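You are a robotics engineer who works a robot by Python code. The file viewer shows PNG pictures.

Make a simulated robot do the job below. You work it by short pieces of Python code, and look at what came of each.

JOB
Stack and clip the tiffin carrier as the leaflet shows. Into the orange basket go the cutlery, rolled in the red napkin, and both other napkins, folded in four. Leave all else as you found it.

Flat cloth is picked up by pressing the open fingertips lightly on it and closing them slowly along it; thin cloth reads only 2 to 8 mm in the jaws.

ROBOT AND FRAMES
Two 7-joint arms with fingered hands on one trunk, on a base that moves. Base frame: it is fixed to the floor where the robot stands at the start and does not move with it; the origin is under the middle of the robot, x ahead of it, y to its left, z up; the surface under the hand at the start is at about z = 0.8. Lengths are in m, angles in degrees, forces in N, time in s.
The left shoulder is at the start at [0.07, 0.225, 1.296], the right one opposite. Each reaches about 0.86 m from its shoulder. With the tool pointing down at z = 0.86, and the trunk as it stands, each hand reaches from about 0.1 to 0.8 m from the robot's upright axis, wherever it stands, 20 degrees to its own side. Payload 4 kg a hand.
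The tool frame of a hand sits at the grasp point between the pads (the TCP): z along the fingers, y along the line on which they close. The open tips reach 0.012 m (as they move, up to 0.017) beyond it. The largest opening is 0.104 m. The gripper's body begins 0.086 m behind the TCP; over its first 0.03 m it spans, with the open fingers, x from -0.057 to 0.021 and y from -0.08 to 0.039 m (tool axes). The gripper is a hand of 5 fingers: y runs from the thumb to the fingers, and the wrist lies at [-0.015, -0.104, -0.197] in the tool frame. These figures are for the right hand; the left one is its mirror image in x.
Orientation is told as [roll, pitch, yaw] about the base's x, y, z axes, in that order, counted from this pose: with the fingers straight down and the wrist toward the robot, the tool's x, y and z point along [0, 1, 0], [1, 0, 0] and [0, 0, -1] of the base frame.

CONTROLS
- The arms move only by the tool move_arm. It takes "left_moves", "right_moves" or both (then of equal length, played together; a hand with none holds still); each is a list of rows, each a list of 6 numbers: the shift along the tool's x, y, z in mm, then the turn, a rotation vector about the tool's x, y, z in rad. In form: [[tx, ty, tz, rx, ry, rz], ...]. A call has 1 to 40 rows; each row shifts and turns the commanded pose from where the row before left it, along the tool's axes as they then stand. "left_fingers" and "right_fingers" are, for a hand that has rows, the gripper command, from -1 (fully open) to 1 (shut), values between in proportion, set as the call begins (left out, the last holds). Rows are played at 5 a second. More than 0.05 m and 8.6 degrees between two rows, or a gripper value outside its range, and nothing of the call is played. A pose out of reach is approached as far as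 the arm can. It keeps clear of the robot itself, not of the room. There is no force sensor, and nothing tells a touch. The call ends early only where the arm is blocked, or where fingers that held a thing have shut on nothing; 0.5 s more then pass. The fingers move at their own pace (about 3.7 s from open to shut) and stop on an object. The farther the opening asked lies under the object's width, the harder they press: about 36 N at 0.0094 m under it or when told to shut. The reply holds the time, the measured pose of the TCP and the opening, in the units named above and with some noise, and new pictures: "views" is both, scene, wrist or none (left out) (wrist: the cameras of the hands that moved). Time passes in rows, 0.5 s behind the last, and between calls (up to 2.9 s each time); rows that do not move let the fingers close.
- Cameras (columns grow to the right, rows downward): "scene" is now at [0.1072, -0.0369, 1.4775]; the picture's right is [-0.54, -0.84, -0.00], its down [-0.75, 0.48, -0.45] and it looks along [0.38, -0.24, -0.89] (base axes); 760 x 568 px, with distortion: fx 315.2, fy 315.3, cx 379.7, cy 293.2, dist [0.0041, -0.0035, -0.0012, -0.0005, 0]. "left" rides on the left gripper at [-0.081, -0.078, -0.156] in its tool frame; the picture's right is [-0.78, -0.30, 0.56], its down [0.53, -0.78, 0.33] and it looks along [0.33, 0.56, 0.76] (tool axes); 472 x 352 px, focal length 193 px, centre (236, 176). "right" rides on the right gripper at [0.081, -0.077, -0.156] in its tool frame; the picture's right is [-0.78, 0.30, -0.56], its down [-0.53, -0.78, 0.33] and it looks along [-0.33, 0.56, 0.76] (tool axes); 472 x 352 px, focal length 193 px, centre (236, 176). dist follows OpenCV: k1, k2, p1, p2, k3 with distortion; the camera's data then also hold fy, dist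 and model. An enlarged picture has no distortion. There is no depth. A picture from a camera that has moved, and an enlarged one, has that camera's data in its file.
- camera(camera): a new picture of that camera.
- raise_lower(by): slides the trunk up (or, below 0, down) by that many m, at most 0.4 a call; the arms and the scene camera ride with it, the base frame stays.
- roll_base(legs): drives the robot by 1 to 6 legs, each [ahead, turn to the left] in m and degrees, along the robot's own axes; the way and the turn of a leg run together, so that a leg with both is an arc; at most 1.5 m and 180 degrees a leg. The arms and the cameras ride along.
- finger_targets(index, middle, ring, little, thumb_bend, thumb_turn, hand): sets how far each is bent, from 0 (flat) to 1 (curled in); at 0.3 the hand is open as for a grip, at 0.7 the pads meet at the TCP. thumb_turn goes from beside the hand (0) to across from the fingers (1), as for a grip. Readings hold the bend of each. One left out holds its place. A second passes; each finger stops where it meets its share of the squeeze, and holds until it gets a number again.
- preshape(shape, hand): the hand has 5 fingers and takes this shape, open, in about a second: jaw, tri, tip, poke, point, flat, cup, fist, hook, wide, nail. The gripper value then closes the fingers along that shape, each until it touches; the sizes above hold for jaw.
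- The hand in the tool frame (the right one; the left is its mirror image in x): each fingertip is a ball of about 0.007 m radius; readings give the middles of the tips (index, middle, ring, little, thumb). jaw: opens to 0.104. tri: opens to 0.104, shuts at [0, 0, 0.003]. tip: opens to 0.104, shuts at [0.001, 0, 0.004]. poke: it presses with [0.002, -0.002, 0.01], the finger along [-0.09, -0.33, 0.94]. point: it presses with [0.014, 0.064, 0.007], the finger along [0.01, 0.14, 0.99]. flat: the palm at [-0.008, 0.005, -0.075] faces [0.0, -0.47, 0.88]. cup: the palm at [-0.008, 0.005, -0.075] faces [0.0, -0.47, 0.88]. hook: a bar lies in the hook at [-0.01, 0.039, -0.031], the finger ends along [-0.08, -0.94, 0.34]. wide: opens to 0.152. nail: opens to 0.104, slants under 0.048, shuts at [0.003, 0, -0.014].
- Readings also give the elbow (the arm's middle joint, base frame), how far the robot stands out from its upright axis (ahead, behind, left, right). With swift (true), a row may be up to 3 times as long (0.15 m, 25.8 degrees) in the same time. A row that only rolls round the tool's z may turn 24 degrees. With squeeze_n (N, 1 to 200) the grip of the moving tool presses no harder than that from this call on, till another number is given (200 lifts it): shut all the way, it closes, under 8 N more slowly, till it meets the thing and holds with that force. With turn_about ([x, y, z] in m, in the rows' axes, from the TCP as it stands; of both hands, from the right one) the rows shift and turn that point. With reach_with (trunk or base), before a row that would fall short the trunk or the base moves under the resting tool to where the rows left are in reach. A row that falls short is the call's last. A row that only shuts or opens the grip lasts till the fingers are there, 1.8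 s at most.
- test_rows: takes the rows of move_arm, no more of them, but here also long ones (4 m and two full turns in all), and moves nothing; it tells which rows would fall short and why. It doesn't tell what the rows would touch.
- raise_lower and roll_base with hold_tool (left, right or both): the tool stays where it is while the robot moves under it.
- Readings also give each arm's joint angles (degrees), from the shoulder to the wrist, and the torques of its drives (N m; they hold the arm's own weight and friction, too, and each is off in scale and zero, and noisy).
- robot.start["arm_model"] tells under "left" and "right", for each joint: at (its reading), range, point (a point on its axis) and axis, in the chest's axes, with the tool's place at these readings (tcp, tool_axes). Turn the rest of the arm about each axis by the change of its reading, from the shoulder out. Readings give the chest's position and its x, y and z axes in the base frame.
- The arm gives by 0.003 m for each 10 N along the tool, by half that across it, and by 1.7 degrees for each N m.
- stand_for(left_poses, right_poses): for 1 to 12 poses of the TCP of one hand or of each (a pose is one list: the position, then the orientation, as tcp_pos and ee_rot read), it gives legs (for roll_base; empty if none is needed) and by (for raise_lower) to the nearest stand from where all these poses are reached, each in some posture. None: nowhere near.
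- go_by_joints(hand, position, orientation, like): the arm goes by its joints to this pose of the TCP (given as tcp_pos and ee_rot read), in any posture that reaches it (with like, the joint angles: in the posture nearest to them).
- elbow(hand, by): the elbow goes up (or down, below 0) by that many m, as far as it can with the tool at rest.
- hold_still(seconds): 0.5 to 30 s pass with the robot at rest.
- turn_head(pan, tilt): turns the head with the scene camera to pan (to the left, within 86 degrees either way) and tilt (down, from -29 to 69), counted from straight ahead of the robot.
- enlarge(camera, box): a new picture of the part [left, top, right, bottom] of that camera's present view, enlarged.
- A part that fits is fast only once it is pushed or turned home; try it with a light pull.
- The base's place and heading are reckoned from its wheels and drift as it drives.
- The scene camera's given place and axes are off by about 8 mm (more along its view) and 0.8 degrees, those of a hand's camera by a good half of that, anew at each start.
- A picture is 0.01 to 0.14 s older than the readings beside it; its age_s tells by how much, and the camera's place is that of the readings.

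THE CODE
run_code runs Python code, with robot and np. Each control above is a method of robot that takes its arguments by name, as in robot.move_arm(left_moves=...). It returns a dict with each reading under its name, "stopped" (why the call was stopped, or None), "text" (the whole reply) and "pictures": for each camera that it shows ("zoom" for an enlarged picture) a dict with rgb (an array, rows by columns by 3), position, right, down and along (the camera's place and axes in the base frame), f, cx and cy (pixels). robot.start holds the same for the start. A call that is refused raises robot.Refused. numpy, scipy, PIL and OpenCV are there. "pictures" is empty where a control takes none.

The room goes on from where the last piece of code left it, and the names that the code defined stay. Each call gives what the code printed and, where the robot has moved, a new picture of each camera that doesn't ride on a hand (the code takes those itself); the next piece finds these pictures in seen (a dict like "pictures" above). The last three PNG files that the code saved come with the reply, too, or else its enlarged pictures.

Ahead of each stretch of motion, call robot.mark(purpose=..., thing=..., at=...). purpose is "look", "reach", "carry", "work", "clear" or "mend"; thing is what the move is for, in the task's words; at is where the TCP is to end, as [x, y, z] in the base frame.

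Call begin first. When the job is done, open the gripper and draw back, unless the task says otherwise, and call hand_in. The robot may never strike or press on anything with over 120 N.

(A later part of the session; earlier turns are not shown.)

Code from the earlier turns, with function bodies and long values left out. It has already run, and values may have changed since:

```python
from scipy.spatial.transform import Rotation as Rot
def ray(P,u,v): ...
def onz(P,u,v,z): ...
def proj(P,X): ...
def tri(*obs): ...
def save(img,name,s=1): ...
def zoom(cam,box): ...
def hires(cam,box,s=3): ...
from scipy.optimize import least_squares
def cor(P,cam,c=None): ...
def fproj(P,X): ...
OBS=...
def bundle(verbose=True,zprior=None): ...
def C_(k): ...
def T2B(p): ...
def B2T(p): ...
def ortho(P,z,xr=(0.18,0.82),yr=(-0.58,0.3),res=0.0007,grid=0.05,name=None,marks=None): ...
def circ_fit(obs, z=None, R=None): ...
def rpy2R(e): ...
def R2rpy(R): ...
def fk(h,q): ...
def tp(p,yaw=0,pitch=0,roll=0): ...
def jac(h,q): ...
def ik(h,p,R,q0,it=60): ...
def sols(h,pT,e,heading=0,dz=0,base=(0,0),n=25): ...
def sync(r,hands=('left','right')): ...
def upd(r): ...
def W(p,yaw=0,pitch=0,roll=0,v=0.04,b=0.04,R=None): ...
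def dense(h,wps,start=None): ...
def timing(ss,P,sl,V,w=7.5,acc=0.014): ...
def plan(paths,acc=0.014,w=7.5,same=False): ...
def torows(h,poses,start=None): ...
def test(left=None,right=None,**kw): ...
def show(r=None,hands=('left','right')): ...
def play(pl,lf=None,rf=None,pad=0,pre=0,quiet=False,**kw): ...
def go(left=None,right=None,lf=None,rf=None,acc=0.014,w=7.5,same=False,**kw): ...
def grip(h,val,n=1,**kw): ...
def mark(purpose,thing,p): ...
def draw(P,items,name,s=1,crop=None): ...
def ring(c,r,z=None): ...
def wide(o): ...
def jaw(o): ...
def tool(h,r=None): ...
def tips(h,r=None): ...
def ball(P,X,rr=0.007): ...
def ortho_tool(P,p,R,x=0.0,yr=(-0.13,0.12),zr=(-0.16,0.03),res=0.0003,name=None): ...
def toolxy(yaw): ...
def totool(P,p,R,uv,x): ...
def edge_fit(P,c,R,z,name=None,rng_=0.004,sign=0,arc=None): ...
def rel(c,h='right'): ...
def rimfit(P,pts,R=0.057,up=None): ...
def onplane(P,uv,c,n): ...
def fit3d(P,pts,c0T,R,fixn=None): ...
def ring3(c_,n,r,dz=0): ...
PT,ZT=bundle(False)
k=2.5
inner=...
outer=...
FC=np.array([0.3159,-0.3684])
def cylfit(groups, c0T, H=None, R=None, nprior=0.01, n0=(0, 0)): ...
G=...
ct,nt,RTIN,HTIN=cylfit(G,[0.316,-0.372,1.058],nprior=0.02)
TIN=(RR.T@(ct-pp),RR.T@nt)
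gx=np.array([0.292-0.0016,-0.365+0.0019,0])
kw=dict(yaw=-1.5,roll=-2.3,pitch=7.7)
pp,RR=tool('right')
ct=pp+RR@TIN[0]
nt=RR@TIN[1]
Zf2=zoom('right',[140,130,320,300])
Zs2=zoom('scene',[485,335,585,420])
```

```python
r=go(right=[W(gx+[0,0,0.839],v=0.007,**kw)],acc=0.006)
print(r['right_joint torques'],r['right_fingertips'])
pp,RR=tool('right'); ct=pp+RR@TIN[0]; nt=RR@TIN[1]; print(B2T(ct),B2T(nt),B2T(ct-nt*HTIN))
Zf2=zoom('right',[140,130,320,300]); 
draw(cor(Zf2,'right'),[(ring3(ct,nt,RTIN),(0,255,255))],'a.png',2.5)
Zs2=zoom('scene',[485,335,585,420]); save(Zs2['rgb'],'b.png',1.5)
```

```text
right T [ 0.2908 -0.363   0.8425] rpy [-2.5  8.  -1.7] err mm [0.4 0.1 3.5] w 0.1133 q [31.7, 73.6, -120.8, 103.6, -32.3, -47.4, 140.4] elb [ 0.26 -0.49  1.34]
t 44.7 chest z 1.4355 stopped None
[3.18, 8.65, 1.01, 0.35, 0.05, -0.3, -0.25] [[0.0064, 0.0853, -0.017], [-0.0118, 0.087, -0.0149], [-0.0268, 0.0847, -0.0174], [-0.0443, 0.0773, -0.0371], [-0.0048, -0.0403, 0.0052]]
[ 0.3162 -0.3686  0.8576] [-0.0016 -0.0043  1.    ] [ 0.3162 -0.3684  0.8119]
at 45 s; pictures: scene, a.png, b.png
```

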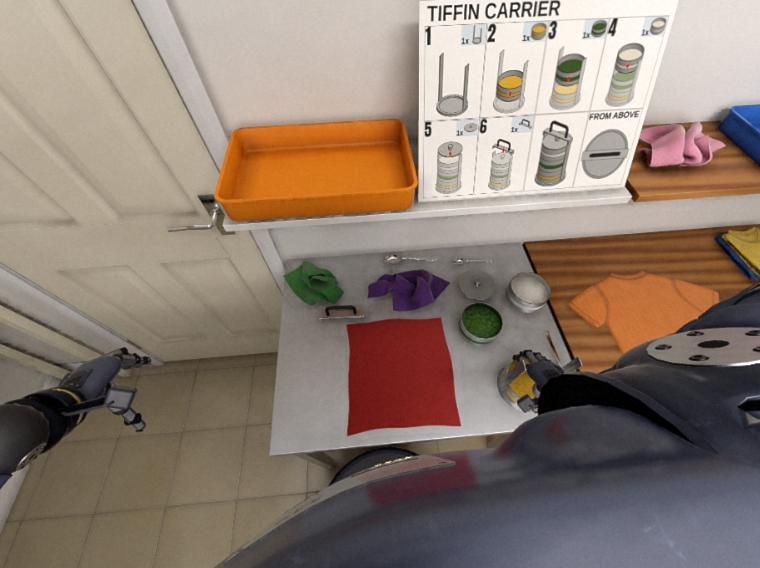

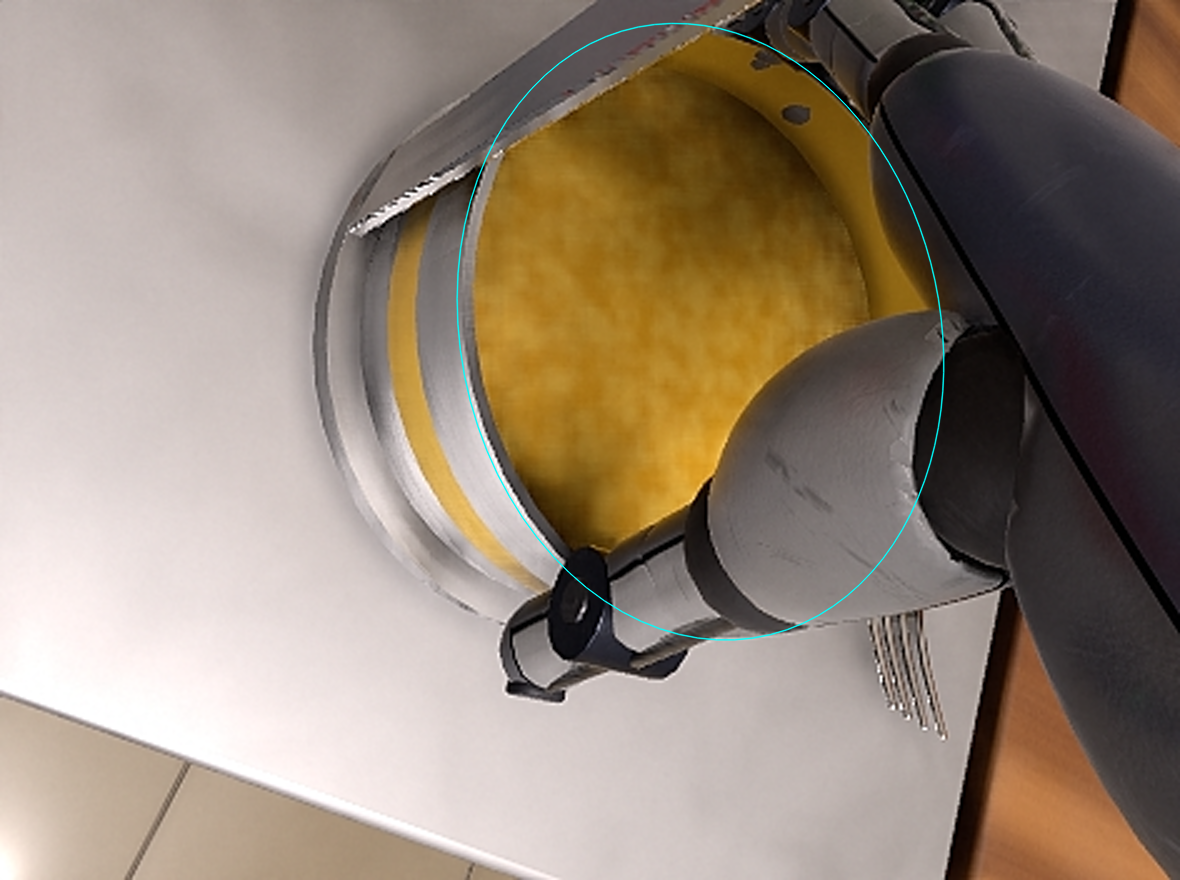

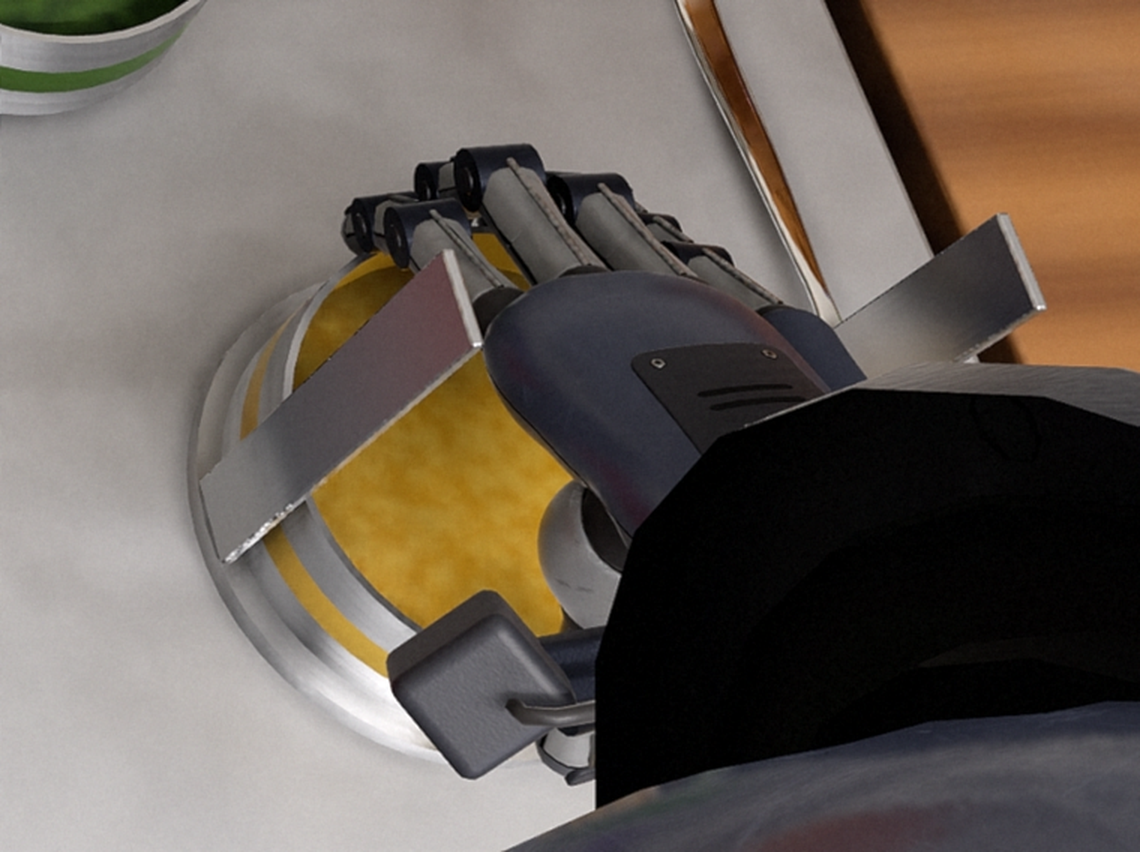

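```python
cg,rg,e=circ_fit([(C_('H4'),[(800,338),(875,272),(970,355),(900,422),(830,395),(940,292),(820,293),(950,403)]),(C_('HR0'),[(310,505),(418,424),(542,530),(445,625),(345,588),(500,452)])],R=0.0572,z=0.853);print(cg,e)
cw,rw,e=circ_fit([(C_('H4'),[(993,200),(1060,149),(1161,225),(1100,285),(1030,262),(1130,172)]),(C_('HR0'),[(655,610),(716,541),(690,690),(770,575)])],R=0.0572,z=0.853);print(cw,e)
ex,ey=toolxy(-1.5)
gg=np.array([cg[0],cg[1],0])+0.006*ex-0.016*ey
kw=dict(yaw=-1.5,roll=-2,pitch=7.5)
path=[W(gx+[0.005,0.001,0.85],v=0.012,b=0.004,**kw),W(gx+[0.005,0.003,0.975],v=0.035,b=0.04,**kw),W(gg+[-0.03,0,0.975],v=0.04,b=0.05,**kw),W(gg+[0,0,0.88],v=0.03,**kw)]
test(right=path)
mark('clear','yellow tin',gx+[0.005,0.003,0.975])
r=upd(robot.finger_targets(thumb_bend=0.3,hand='right')); show(r,['right']); print(r['right_fingertips'],r['right_bend'])
```

```text
[ 0.491  -0.2957  0.853 ] 0.0031112429562349733
[ 0.5822 -0.4638  0.853 ] 0.004139304411134699
14 rows: every row is in reach
right fingertips at the last pose, as now bent (base frame): [[0.468, -0.422, 0.886], [0.464, -0.44, 0.884], [0.458, -0.455, 0.888], [0.448, -0.47, 0.909], [0.342, -0.398, 0.881]]
right T [ 0.2903 -0.3636  0.8399] rpy [-2.5  7.6 -1.6] err mm [-0.1 -0.5  0.9] w 0.1205 q [31.2, 73.1, -120.8, 103.1, -33.1, -48.0, 141.2] elb [ 0.26 -0.49  1.33]
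t 45.8 chest z 1.4353 stopped None
[[0.0069, 0.0817, -0.0137], [-0.0117, 0.0825, -0.0125], [-0.0272, 0.0841, -0.0174], [-0.0443, 0.0773, -0.0371], [0.0027, -0.051, 0.0042]] [0.14, 0.16, 0.13, 0.0, 0.32, 0.97]
at 46 s; pictures: scene
```

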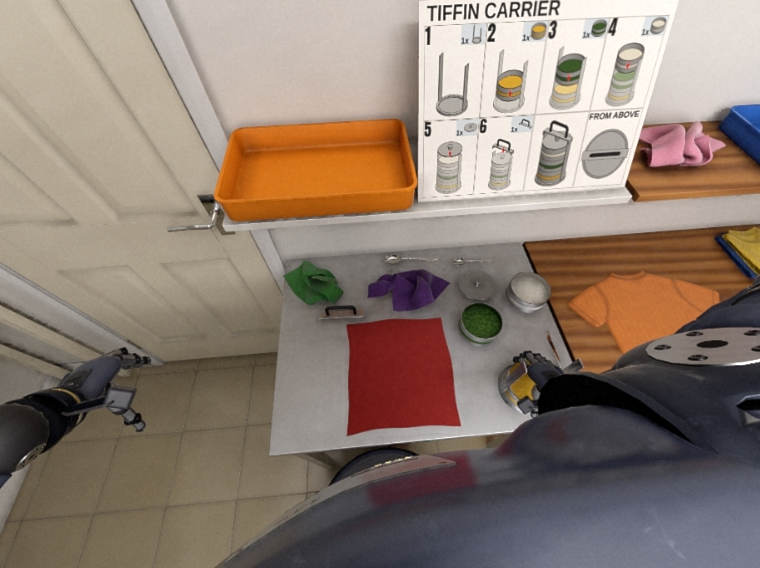

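```python
pl=plan({'right':path})
play({'right':pl['right'][:7]},quiet=True) if False else None
mark('reach','green tin',gg+[0,0,0.837])
r=go(right=path); print(r['right_fingertips'],r['right_bend'])
Zg=cor(zoom('right',[120,120,340,290]),'right')
draw(Zg,[(ring(cg,0.0572),(0,255,255))],'a.png',2.5)
Zs2=zoom('scene',[485,335,585,420]); draw(cor(Zs2,'scene'),[(ring([*FC,0.858],0.0572),(0,255,255)),(ring([*FC,0.810],0.0633),(0,255,0))],'b.png',1.5)
```

```text
right T [ 0.4755 -0.2894  0.8805] rpy [-1.9  7.7 -1.6] err mm [ 0.3 -0.1  0.5] w 0.1195 q [45.2, 68.2, -103.9, 98.1, 8.2, -39.0, 101.6] elb [ 0.3  -0.46  1.33]
t 49.0 chest z 1.436 stopped None
[[0.006, 0.0817, -0.0126], [-0.0109, 0.0823, -0.013], [-0.0272, 0.0841, -0.0174], [-0.0443, 0.0773, -0.0371], [0.0027, -0.051, 0.0042]] [0.15, 0.16, 0.13, 0.0, 0.33, 0.99]
at 49 s; pictures: scene, a.png, b.png
```

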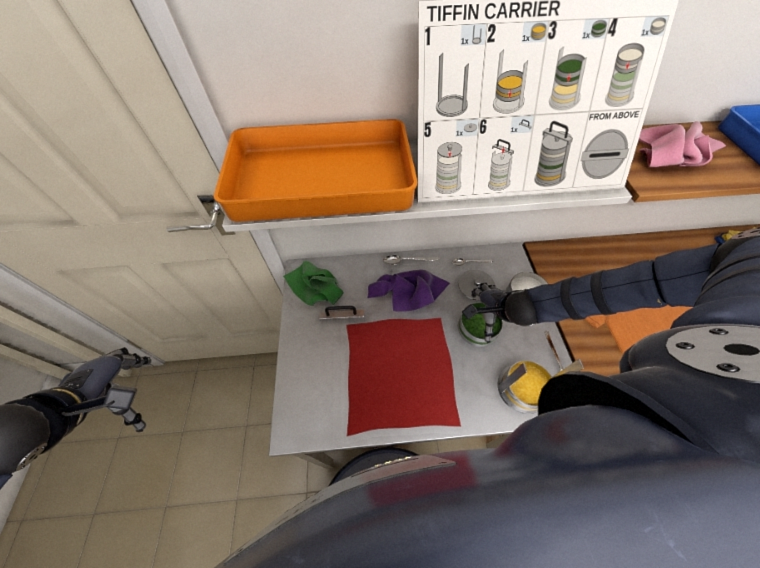

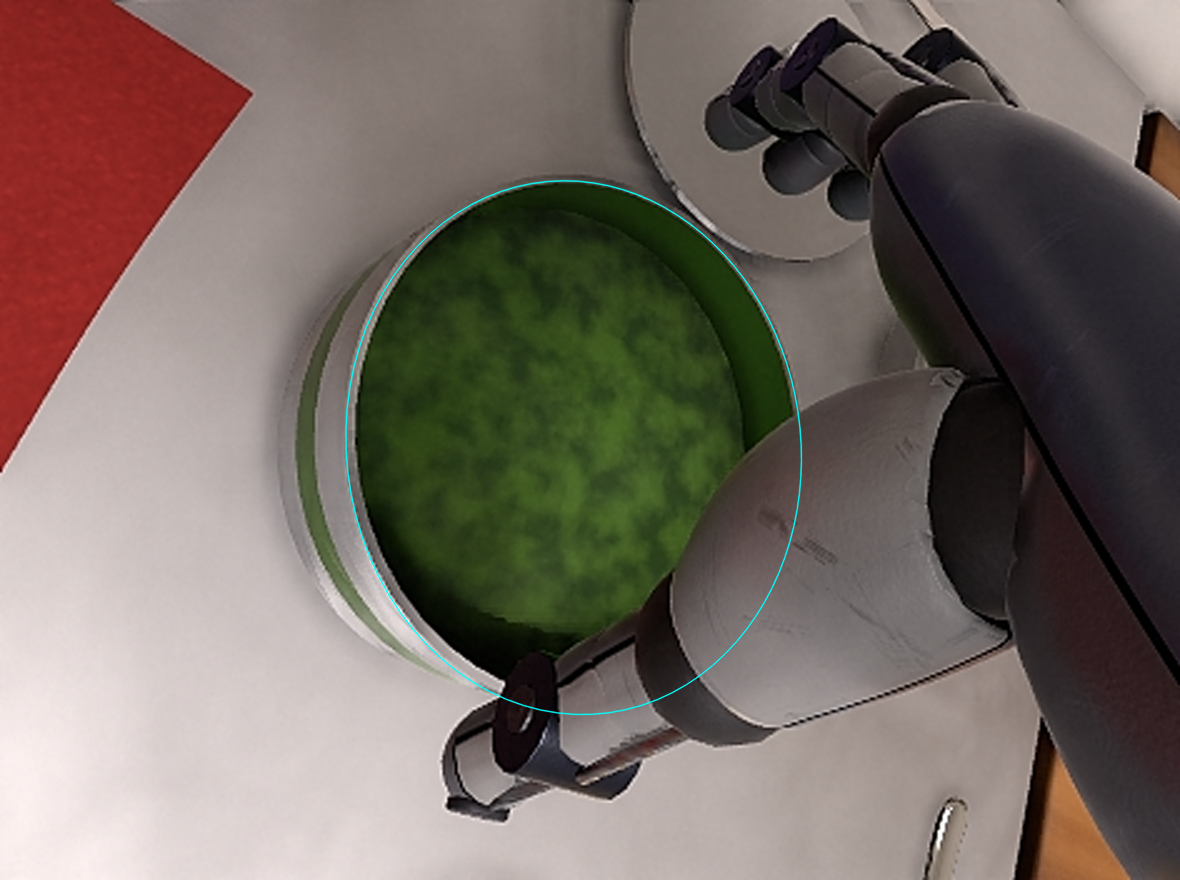

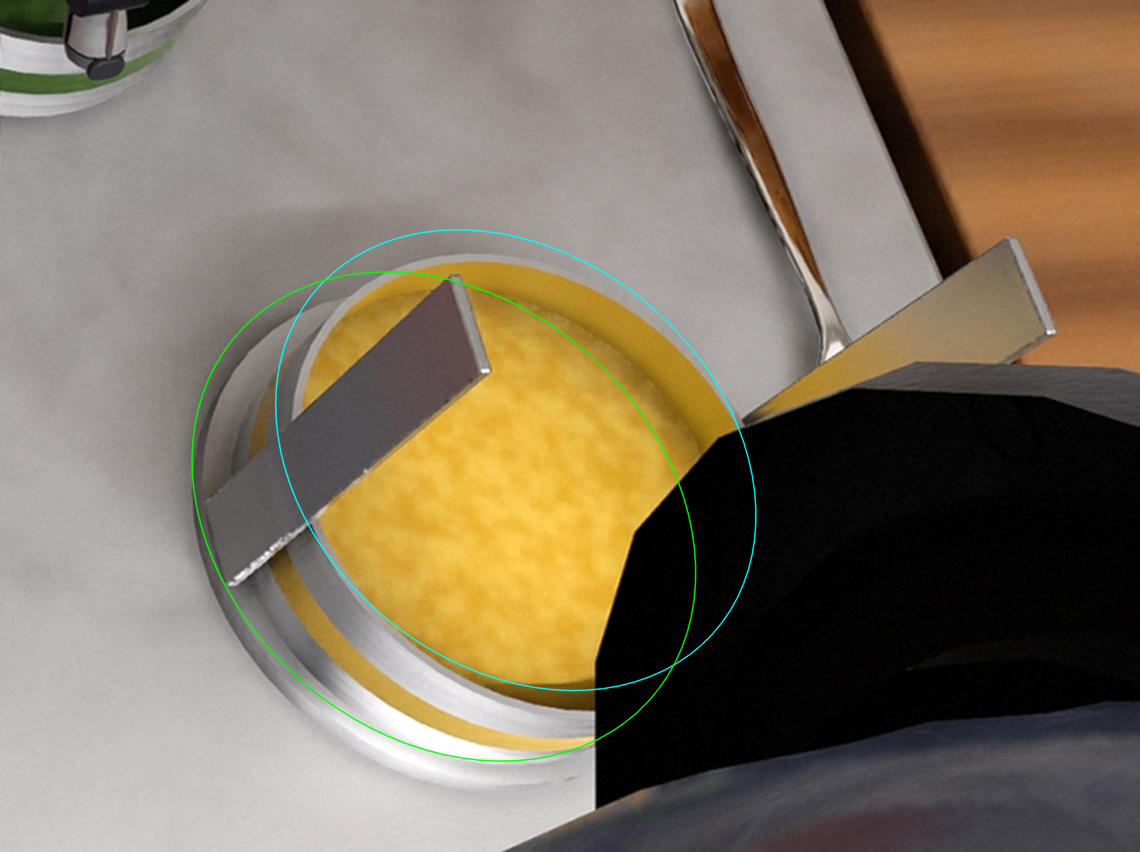

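```python
k=2.5
cg,_,e=circ_fit([(Zg,[(u/k,v/k) for u,v in [(347,430),(370,310),(440,218),(560,175),(680,205),(760,295),(797,400),(370,560),(430,650),(495,690)]])],R=0.0572);print(cg,e)
cg,_,e=circ_fit([(Zg,[(u/k,v/k) for u,v in [(347,430),(370,310),(440,218),(560,175),(680,205),(760,295),(797,400),(370,560),(430,650),(495,690)]])],R=0.0572,z=0.853);print(cg,e)
Zs2c=cor(Zs2,'scene')
cy,_,e=circ_fit([(Zs2c,[(u/1.5,v/1.5) for u,v in [(293,410),(330,315),(400,263),(480,254),(580,280),(680,350),(735,420),(320,530),(400,635),(500,700),(590,718)]])],R=0.0572,z=0.858);print(cy,e)
for uv in [(455,275),(487,371),(1011,238),(1053,331)]: print(B2T(onz(Zs2c,uv[0]/1.5,uv[1]/1.5,0.982)))
r=upd(robot.finger_targets(thumb_bend=0.2,hand='right')); print(r['right_fingertips'],r['right_bend']); rel(cg)
```

```text
[ 0.4913 -0.2947  0.8551] 0.0010704277647705651
[ 0.4922 -0.2953  0.853 ] 0.0015482812545928384
[ 0.3092 -0.3703  0.858 ] 0.0016813564905174619
[ 0.3217 -0.3084  0.982 ]
[ 0.3007 -0.3082  0.982 ]
[ 0.319  -0.4295  0.982 ]
[ 0.2984 -0.4296  0.982 ]
[[0.006, 0.0817, -0.0126], [-0.0109, 0.0823, -0.013], [-0.0272, 0.0841, -0.0174], [-0.0443, 0.0773, -0.0371], [0.0012, -0.068, -0.0018]] [0.15, 0.16, 0.13, 0.0, 0.21, 1.0]
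   gap 0.0027 z 0.8823 along 0.0657 side 0.0118
   gap 0.0026 z 0.8832 along 0.0664 side -0.0051
   gap 0.0080 z 0.8879 along 0.0688 side -0.0212
   gap 0.0108 z 0.9089 along 0.0647 side -0.0376
   gap 0.0204 z 0.8915 along -0.0841 side 0.0069
at 50 s; pictures: scene
```

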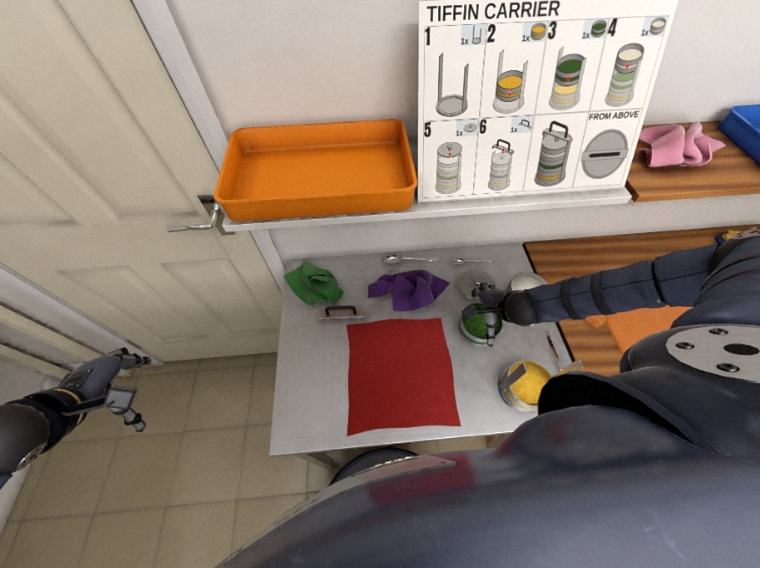

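```python
gg=np.array([0.4918,-0.295,0])+0.006*ex-0.0155*ey
r=go(right=[W(gg+[0,0,0.837],v=0.022,**kw)])
rel(cg)
r=upd(robot.finger_targets(thumb_bend=0.65,hand='right')); show(r,['right'])
print(r['right_fingertips'],r['right_bend'],r['right_joint torques']); rel(cg)
Za=cor(zoom('right',[130,120,350,300]),'right')
draw(Za,[(ball(Za,t),(0,255,0)) for t in tips('right')]+[(ring(cg,0.0572),(0,255,255))],'d.png',2)
```

```text
right T [ 0.4769 -0.2886  0.8374] rpy [-1.9  7.6 -1.5] err mm [ 0.4 -0.   0.4] w 0.1343 q [40.3, 62.3, -102.3, 89.1, 4.0, -35.8, 105.7] elb [ 0.3  -0.44  1.3 ]
t 51.0 chest z 1.436 stopped None
   gap 0.0043 z 0.8389 along 0.0671 side 0.0127
   gap 0.0040 z 0.8398 along 0.0678 side -0.0042
   gap 0.0092 z 0.8444 along 0.0703 side -0.0204
   gap 0.0118 z 0.8654 along 0.0662 side -0.0368
   gap 0.0190 z 0.8481 along -0.0827 side 0.0075
right T [ 0.4762 -0.2889  0.839 ] rpy [-2.   7.8 -1.6] err mm [-0.3 -0.3  2. ] w 0.112 q [40.6, 62.5, -102.5, 89.4, 4.7, -35.8, 105.3] elb [ 0.31 -0.44  1.3 ]
t 52.2 chest z 1.436 stopped None
[[0.0065, 0.0826, -0.0147], [-0.0108, 0.085, -0.0138], [-0.0264, 0.084, -0.0186], [-0.0443, 0.0773, -0.0371], [-0.0028, -0.0417, 0.0051]] [0.13, 0.15, 0.12, 0.0, 0.06, 1.0] [8.54, 7.33, 4.8, -0.49, -0.33, -0.16, -0.08]
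   gap 0.0049 z 0.8421 along 0.0677 side 0.0128
   gap 0.0061 z 0.8415 along 0.0700 side -0.0045
   gap 0.0085 z 0.8469 along 0.0697 side -0.0199
   gap 0.0114 z 0.8668 along 0.0656 side -0.0372
   gap -0.0058 z 0.8397 along -0.0581 side 0.0030
at 52 s; pictures: scene, d.png
```

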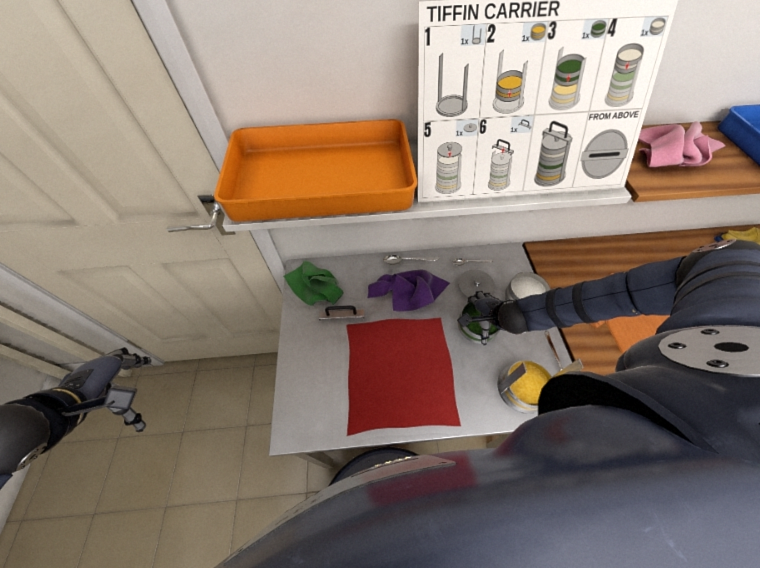

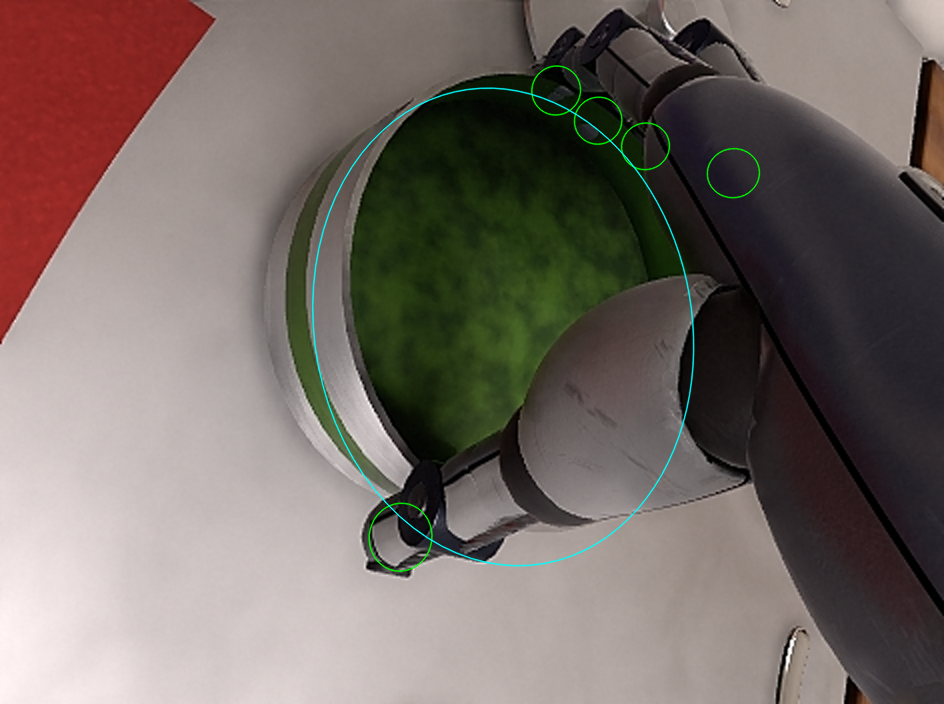

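```python
mark('carry','green tin',[0.284,-0.363,0.89])
r=go(right=[W(gg+[0,0,0.85],v=0.008,**kw)],acc=0.006)
print(r['right_fingertips'],r['right_bend'],r['right_joint torques'])
Zb=cor(zoom('right',[130,120,350,300]),'right')
save(np.clip(np.dstack([Za['rgb'].mean(2),Zb['rgb'].mean(2),Zb['rgb'].mean(2)])*1.3,0,255),'d2.png',2)
path=[W(gg+[0,0,0.97],v=0.035,b=0.06,**kw),W([0.40,-0.35,1.043],v=0.035,b=0.06,**kw),W([0.286,-0.363,1.04],v=0.03,**kw)]
test(right=path,acc=0.008)
for p_,R_ in plan({'right':path},acc=0.008)['right'][4:]: 
    c_=B2T(p_+R_@TIN[0]); print(c_, 'bottom',round(c_[2]-0.054,3),'dist L upright',round(np.hypot(c_[0]-0.322,c_[1]+0.309)-0.057,3))
```

```text
right T [ 0.4766 -0.2883  0.8502] rpy [-1.9  7.7 -1.5] err mm [0.1 0.3 0.2] w 0.1118 q [41.3, 64.1, -102.2, 91.9, 5.5, -36.8, 104.1] elb [ 0.3  -0.45  1.31]
t 53.2 chest z 1.436 stopped None
[[0.0065, 0.0826, -0.0147], [-0.0108, 0.085, -0.0138], [-0.0277, 0.0844, -0.0167], [-0.0443, 0.0773, -0.0371], [-0.001, -0.0401, 0.0063]] [0.13, 0.15, 0.12, 0.0, 0.11, 1.0] [9.53, 9.09, 5.22, 0.99, -0.43, -0.33, -0.06]
15 rows: every row is in reach
right fingertips at the last pose, as now bent (base frame): [[0.263, -0.443, 1.044], [0.26, -0.461, 1.044], [0.255, -0.476, 1.047], [0.246, -0.491, 1.069], [0.14, -0.416, 1.04]]
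[ 0.4989 -0.2965  0.9565] bottom 0.902 dist L upright 0.12
[ 0.4888 -0.3046  0.9874] bottom 0.933 dist L upright 0.11
[ 0.4719 -0.3181  1.013 ] bottom 0.959 dist L upright 0.093
[ 0.4504 -0.3344  1.0329] bottom 0.979 dist L upright 0.074
[ 0.4245 -0.348   1.0473] bottom 0.993 dist L upright 0.053
[ 0.3981 -0.3567  1.0548] bottom 1.001 dist L upright 0.033
[ 0.3698 -0.3619  1.0568] bottom 1.003 dist L upright 0.014
[ 0.3442 -0.3648  1.0561] bottom 1.002 dist L upright 0.003
[ 0.3259 -0.3669  1.0557] bottom 1.002 dist L upright 0.001
[ 0.3149 -0.3682  1.0554] bottom 1.001 dist L upright 0.003
[ 0.3112 -0.3686  1.0553] bottom 1.001 dist L upright 0.004
at 53 s; pictures: scene, d2.png
```

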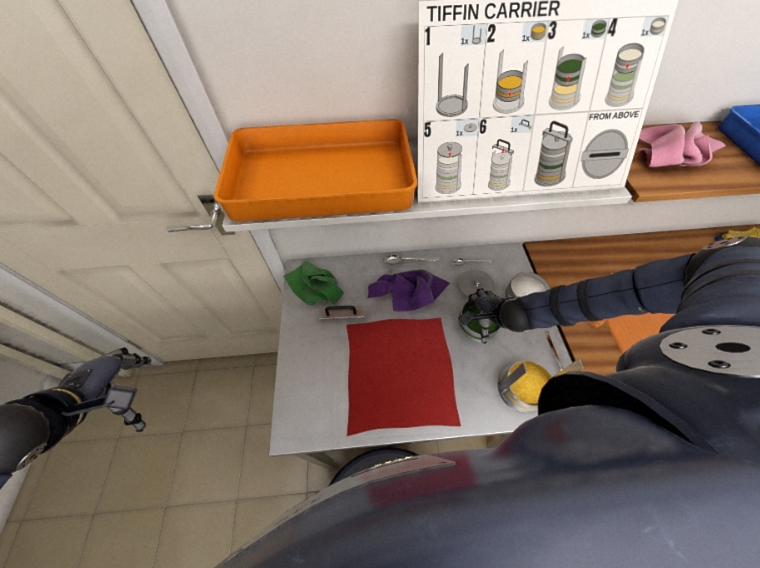

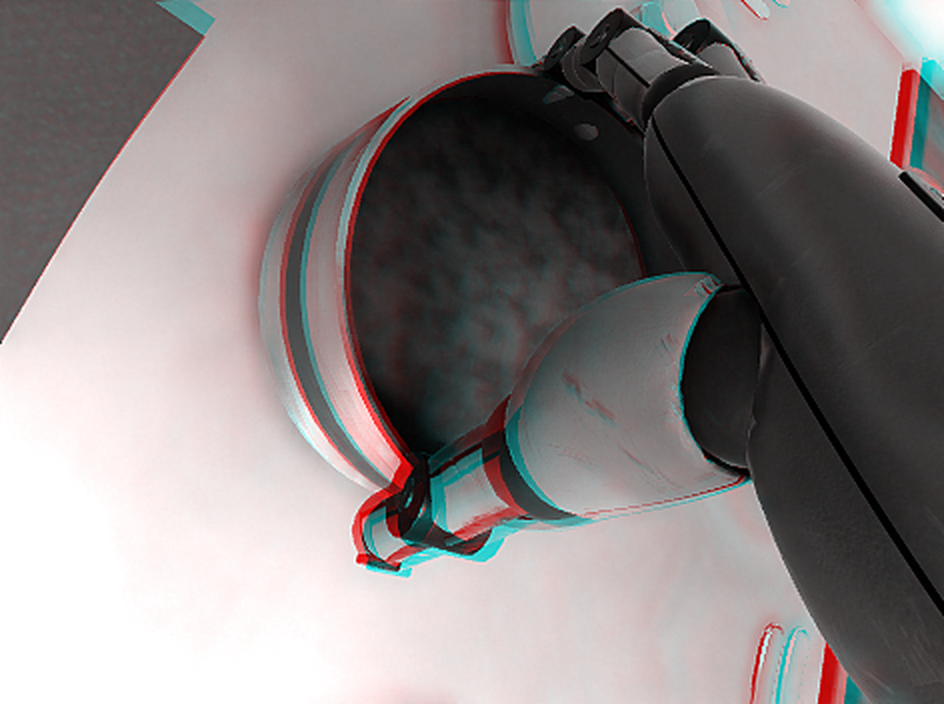

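```python
r=go(right=path,acc=0.008)
print(r['right_fingertips'],r['right_bend'])
Zf=zoom('right',[140,130,320,265]); Zs=zoom('scene',[485,310,605,420])
pp,RR=tool('right'); ct=pp+RR@TIN[0]; nt=RR@TIN[1]
FC=np.array([0.3097,-0.3695])
its=[(ring3(ct,nt,RTIN),(0,255,255)),(ring3(ct,nt,RTIN,-HTIN),(255,0,255)),(ring([*FC,0.858],0.0572),(255,0,0))]
draw(cor(Zf,'right'),its,'a.png',2.5); draw(cor(Zs,'scene'),its,'b.png',1.5)
```

```text
right T [ 0.2867 -0.3636  1.0408] rpy [-1.9  7.7 -1.6] err mm [ 0.7 -0.6  0.8] w 0.1115 q [55.1, 115.2, -123.5, 138.3, -9.7, -35.9, 98.8] elb [ 0.1  -0.52  1.5 ]
t 56.7 chest z 1.4366 stopped None
[[0.0065, 0.0826, -0.0147], [-0.011, 0.0857, -0.0134], [-0.0277, 0.0844, -0.0167], [-0.0443, 0.0773, -0.0371], [-0.001, -0.0401, 0.0063]] [0.13, 0.15, 0.12, 0.0, 0.11, 1.0]
at 57 s; pictures: scene, a.png, b.png
```

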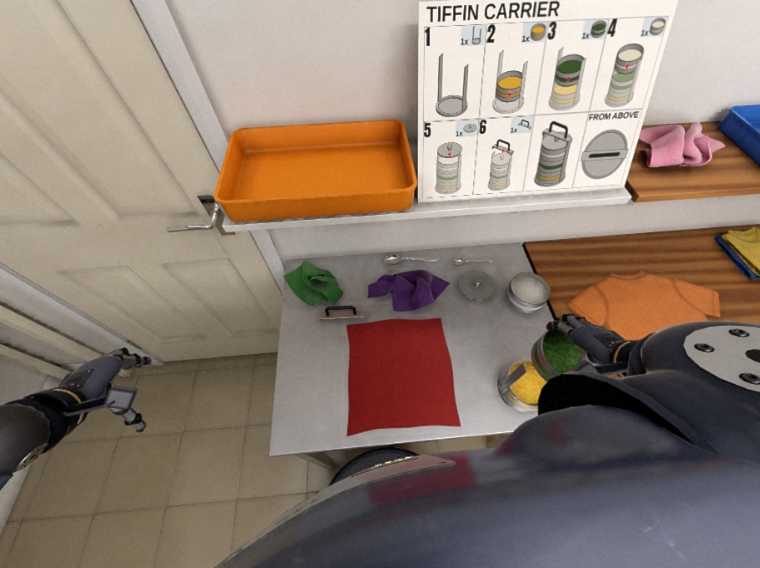

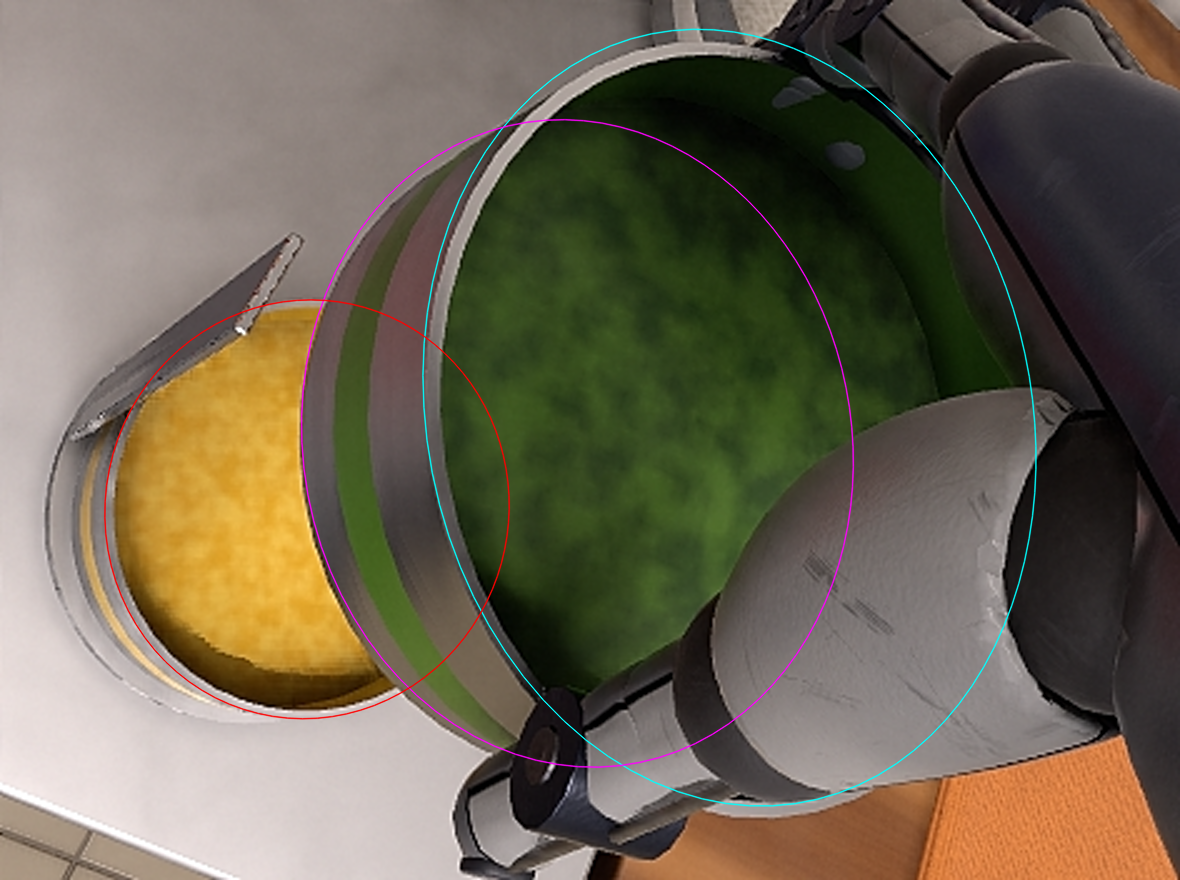

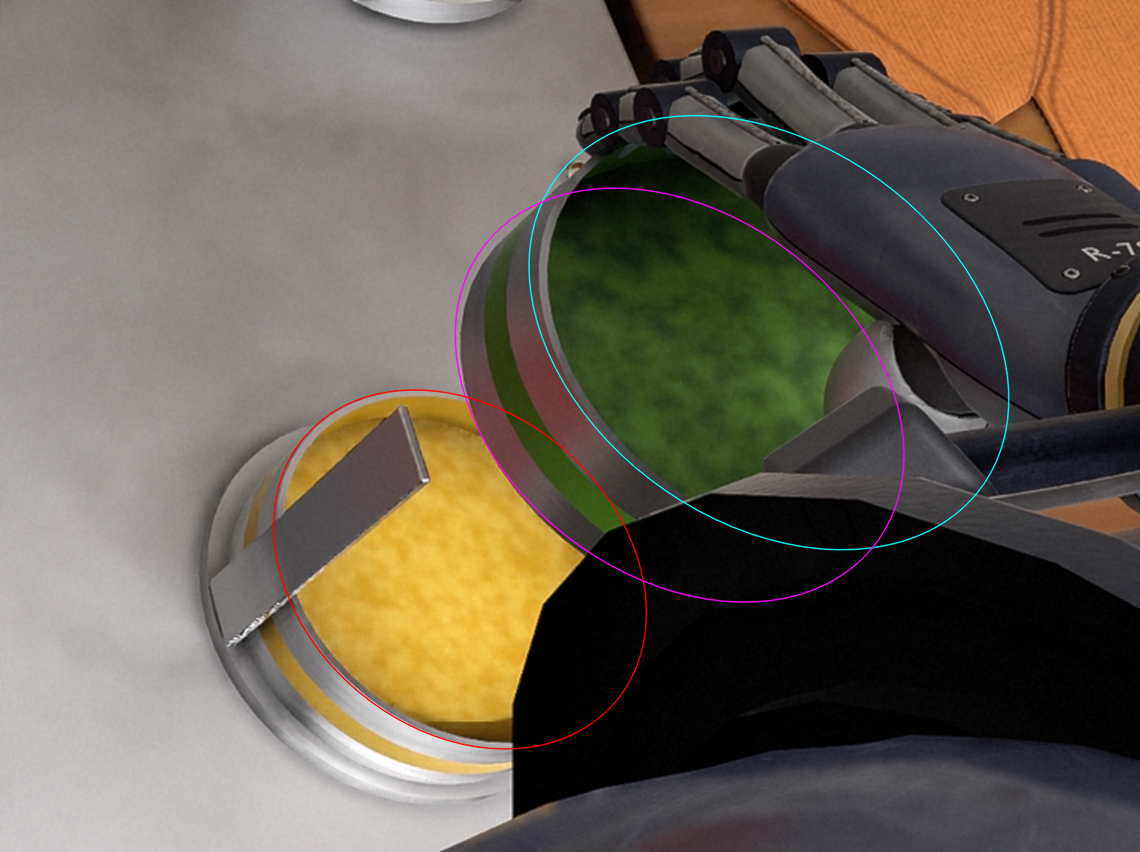

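```python
Zfc=cor(Zf,'right'); Zsc=cor(Zs,'scene')
G=[(Zfc,2.5,'ro',[(426,400),(440,260),(500,150),(590,70),(690,42),(440,520),(485,630),(530,690),(770,816),(860,793)]),(Zfc,2.5,'ri',[(441,400),(457,262),(515,155),(600,80),(695,56),(457,520),(500,625),(540,682)]),(Zfc,2.5,'bo',[(302,430),(320,310),(375,210),(315,545),(365,650),(440,725),(490,750)]),
(Zsc,1.5,'ro',[(538,270),(555,195),(552,350),(605,435),(675,497)]),(Zsc,1.5,'bo',[(461,340),(478,265),(480,425),(530,500),(585,552)])]
ct,nt,_,_=cylfit(G,[0.311,-0.369,1.055],R=0.0572,H=0.0456,nprior=0.03)
TIN=(RR.T@(ct-pp),RR.T@nt); print(TIN,'bottom',B2T(ct-nt*HTIN))
cy,_,e=circ_fit([(Zfc,[(u/2.5,v/2.5) for u,v in [(106,510),(118,430),(125,600),(190,680),(300,718),(390,695),(290,299)]])],R=0.0572,z=0.858);print(cy,e)
def place_pose(TINh,target,yaw=-1.5):
    """hand pose that sets the held part level with its reference point at target (table frame)"""
    R_=rpy2R([-2,7.5,yaw]); n=R_@TINh[1]; ax=np.cross(n,[0,0,1]); R_=Rot.from_rotvec(ax).as_matrix()@R_
    return np.array(target)-R_@TINh[0],R_
pT,RT_=place_pose(TIN,[*FC,0.858+0.048]); print(pT,R2rpy(RT_))
```

```text
rim centre [ 0.3106 -0.3707  1.0552] n [-0.0103 -0.028   0.9996] R 0.0572 H 0.0456 t 0.0021 res mm 0.22
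(array([-0.007 ,  0.0219, -0.0173]), array([-0.0611, -0.1434, -0.9878])) bottom [ 0.311  -0.3695  1.0096]
[ 0.3101 -0.3696  0.858 ] 0.00047438859068313355
[ 0.2857 -0.3628  0.8916] [-3.5365  8.242  -1.7104]
at 57 s; pictures: none, as the robot has not moved
```

```python
FC=np.array([0.3099,-0.3695])
kw2=dict(yaw=-1.6,roll=-3.0,pitch=7.9); R_=rpy2R([-3.0,7.9,-1.6])
bot=TIN[0]-TIN[1]*0.048
gx=np.array([*FC,0.858])-R_@bot; print(gx)
zs=gx[2]; gx[2]=0
r=go(right=[W(gx+[0,0,1.025],v=0.012,b=0.005,**kw2),W(gx+[0,0,1.0],v=0.014,b=0,**kw2),W(gx+[0,0,zs+0.016],v=0.025,b=0,**kw2),W(gx+[0,0,zs-0.003],v=0.007,**kw2)],acc=0.008)
print(r['right_joint torques'],r['right_fingertips'])
pp,RR=tool('right'); ct=pp+RR@TIN[0]; nt=RR@TIN[1]; print(B2T(ct),B2T(nt),B2T(ct-nt*HTIN))
Zf2=zoom('right',[140,130,320,300]); 
draw(cor(Zf2,'right'),[(ring3(ct,nt,RTIN),(0,255,255))],'a.png',2.5)
Zs2=zoom('scene',[485,335,585,420]); save(Zs2['rgb'],'b.png',1.5)
```

```text
[ 0.2857 -0.3632  0.8915]
right T [ 0.286  -0.3626  0.8919] rpy [-2.9  8.1 -1.7] err mm [0.3 0.6 3.4] w 0.1115 q [37.3, 81.8, -123.9, 113.8, -30.5, -48.1, 134.2] elb [ 0.24 -0.5   1.38]
t 59.5 chest z 1.4363 stopped None
[2.88, 9.07, 1.67, 0.48, 0.04, -0.28, -0.21] [[0.0065, 0.0826, -0.0147], [-0.011, 0.0857, -0.0134], [-0.0277, 0.0844, -0.0167], [-0.0443, 0.0773, -0.0371], [-0.0033, -0.0406, 0.0056]]
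[ 0.31   -0.3694  0.9063] [-0.0028 -0.0109  0.9999] [ 0.3101 -0.3689  0.8606]
at 60 s; pictures: scene, a.png, b.png
```

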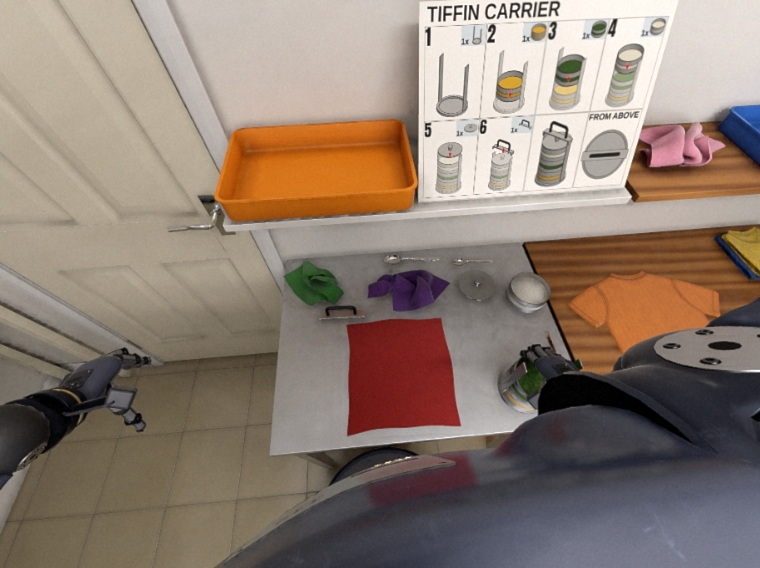

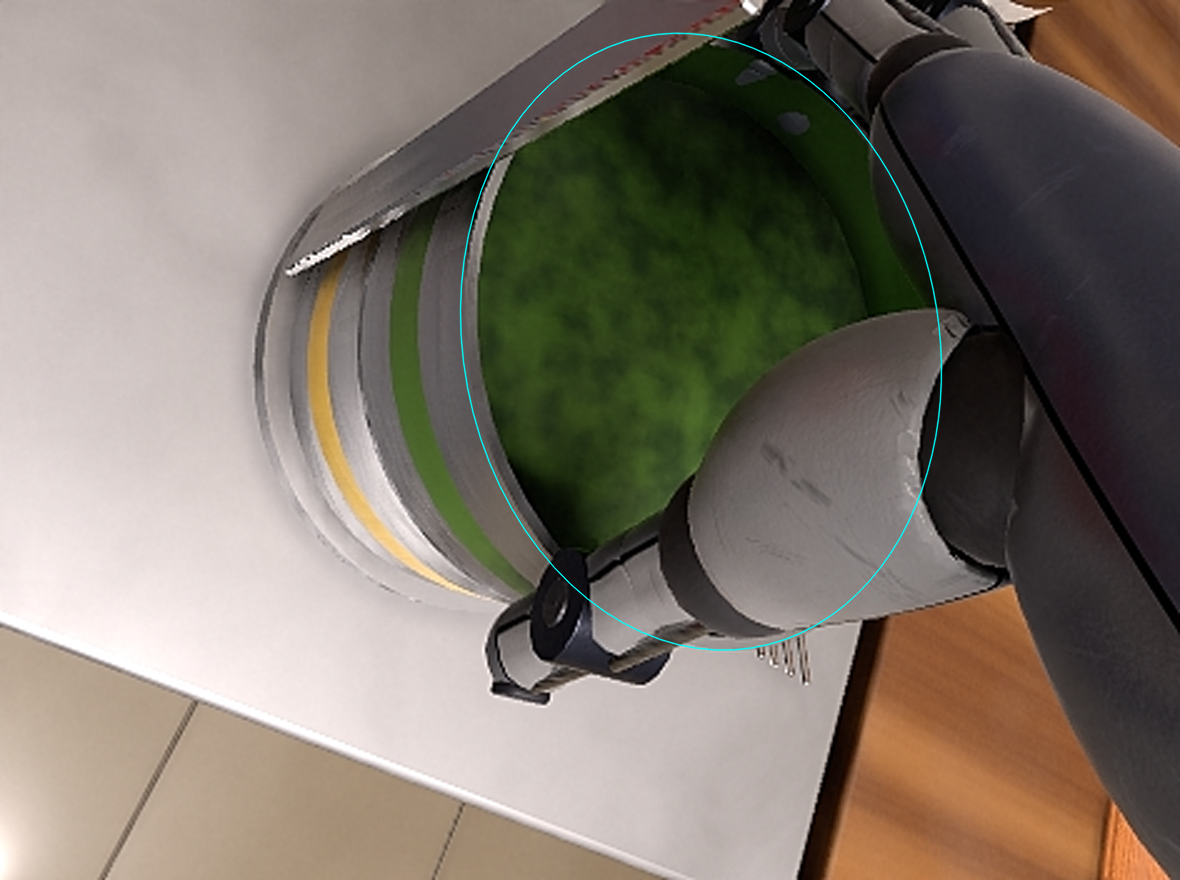

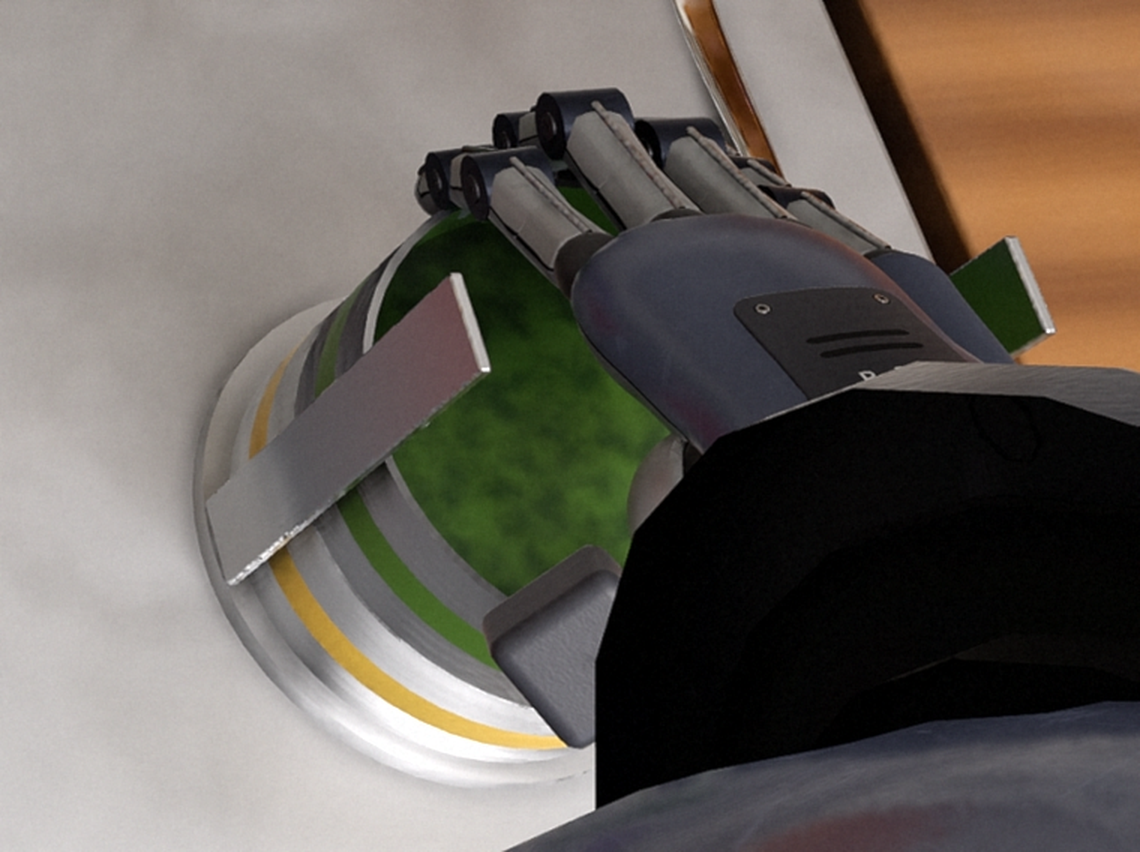

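```python
gw=np.array([cw[0],cw[1]-0.001,0])+0.006*ex-0.0155*ey
path=[W(gx+[0.005,0.001,zs+0.01],v=0.012,b=0.004,**kw2),W(gx+[0.005,0.003,1.0],v=0.035,b=0.04,**kw),W([0.42,-0.40,0.995],v=0.04,b=0.06,**kw),W(gw+[0,0,0.93],v=0.04,b=0.03,**kw),W(gw+[0,0,0.88],v=0.03,**kw)]
test(right=path)
mark('clear','green tin',gx+[0.005,0.003,1.0])
r=upd(robot.finger_targets(thumb_bend=0.2,hand='right')); show(r,['right']); print(r['right_fingertips'],r['right_bend'])
mark('reach','white tin',gw+[0,0,0.837])
r=go(right=path); print(r['right_fingertips'],r['right_bend'])
Zg=cor(zoom('right',[120,120,340,290]),'right')
draw(Zg,[(ring(cw,0.0572),(0,255,255))],'a.png',2.5)
Zs2=zoom('scene',[485,335,585,420]); draw(cor(Zs2,'scene'),[(ring([*FC,0.907],0.0572),(0,255,255)),(ring([*FC,0.810],0.0633),(0,255,0))],'b.png',1.5)
```

```text
15 rows: every row is in reach
right fingertips at the last pose, as now bent (base frame): [[0.509, -0.609, 0.884], [0.505, -0.628, 0.884], [0.5, -0.642, 0.887], [0.491, -0.657, 0.909], [0.386, -0.583, 0.881]]
right T [ 0.2886 -0.3629  0.8898] rpy [-3.   7.4 -1.7] err mm [2.9 0.2 1.3] w 0.1195 q [37.0, 81.3, -123.9, 113.5, -31.2, -48.9, 134.9] elb [ 0.24 -0.5   1.38]
t 60.4 chest z 1.4361 stopped None
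[[0.0066, 0.0802, -0.0129], [-0.0118, 0.0804, -0.0121], [-0.0258, 0.084, -0.0172], [-0.0443, 0.0773, -0.0371], [0.0019, -0.0533, 0.0036]] [0.17, 0.17, 0.13, 0.0, 0.32, 0.96]
right T [ 0.5677 -0.4582  0.8808] rpy [-2.2  7.4 -1.5] err mm [0.9 0.1 0.8] w 0.1172 q [45.7, 68.5, -100.5, 63.0, 66.8, -9.1, 39.4] elb [ 0.3  -0.46  1.34]
t 63.9 chest z 1.4365 stopped None
[[0.0057, 0.0769, -0.0112], [-0.0115, 0.0788, -0.0113], [-0.0258, 0.084, -0.0172], [-0.0443, 0.0773, -0.0371], [0.002, -0.0543, 0.0027]] [0.19, 0.18, 0.13, 0.0, 0.33, 0.99]
at 64 s; pictures: scene, a.png, b.png
```

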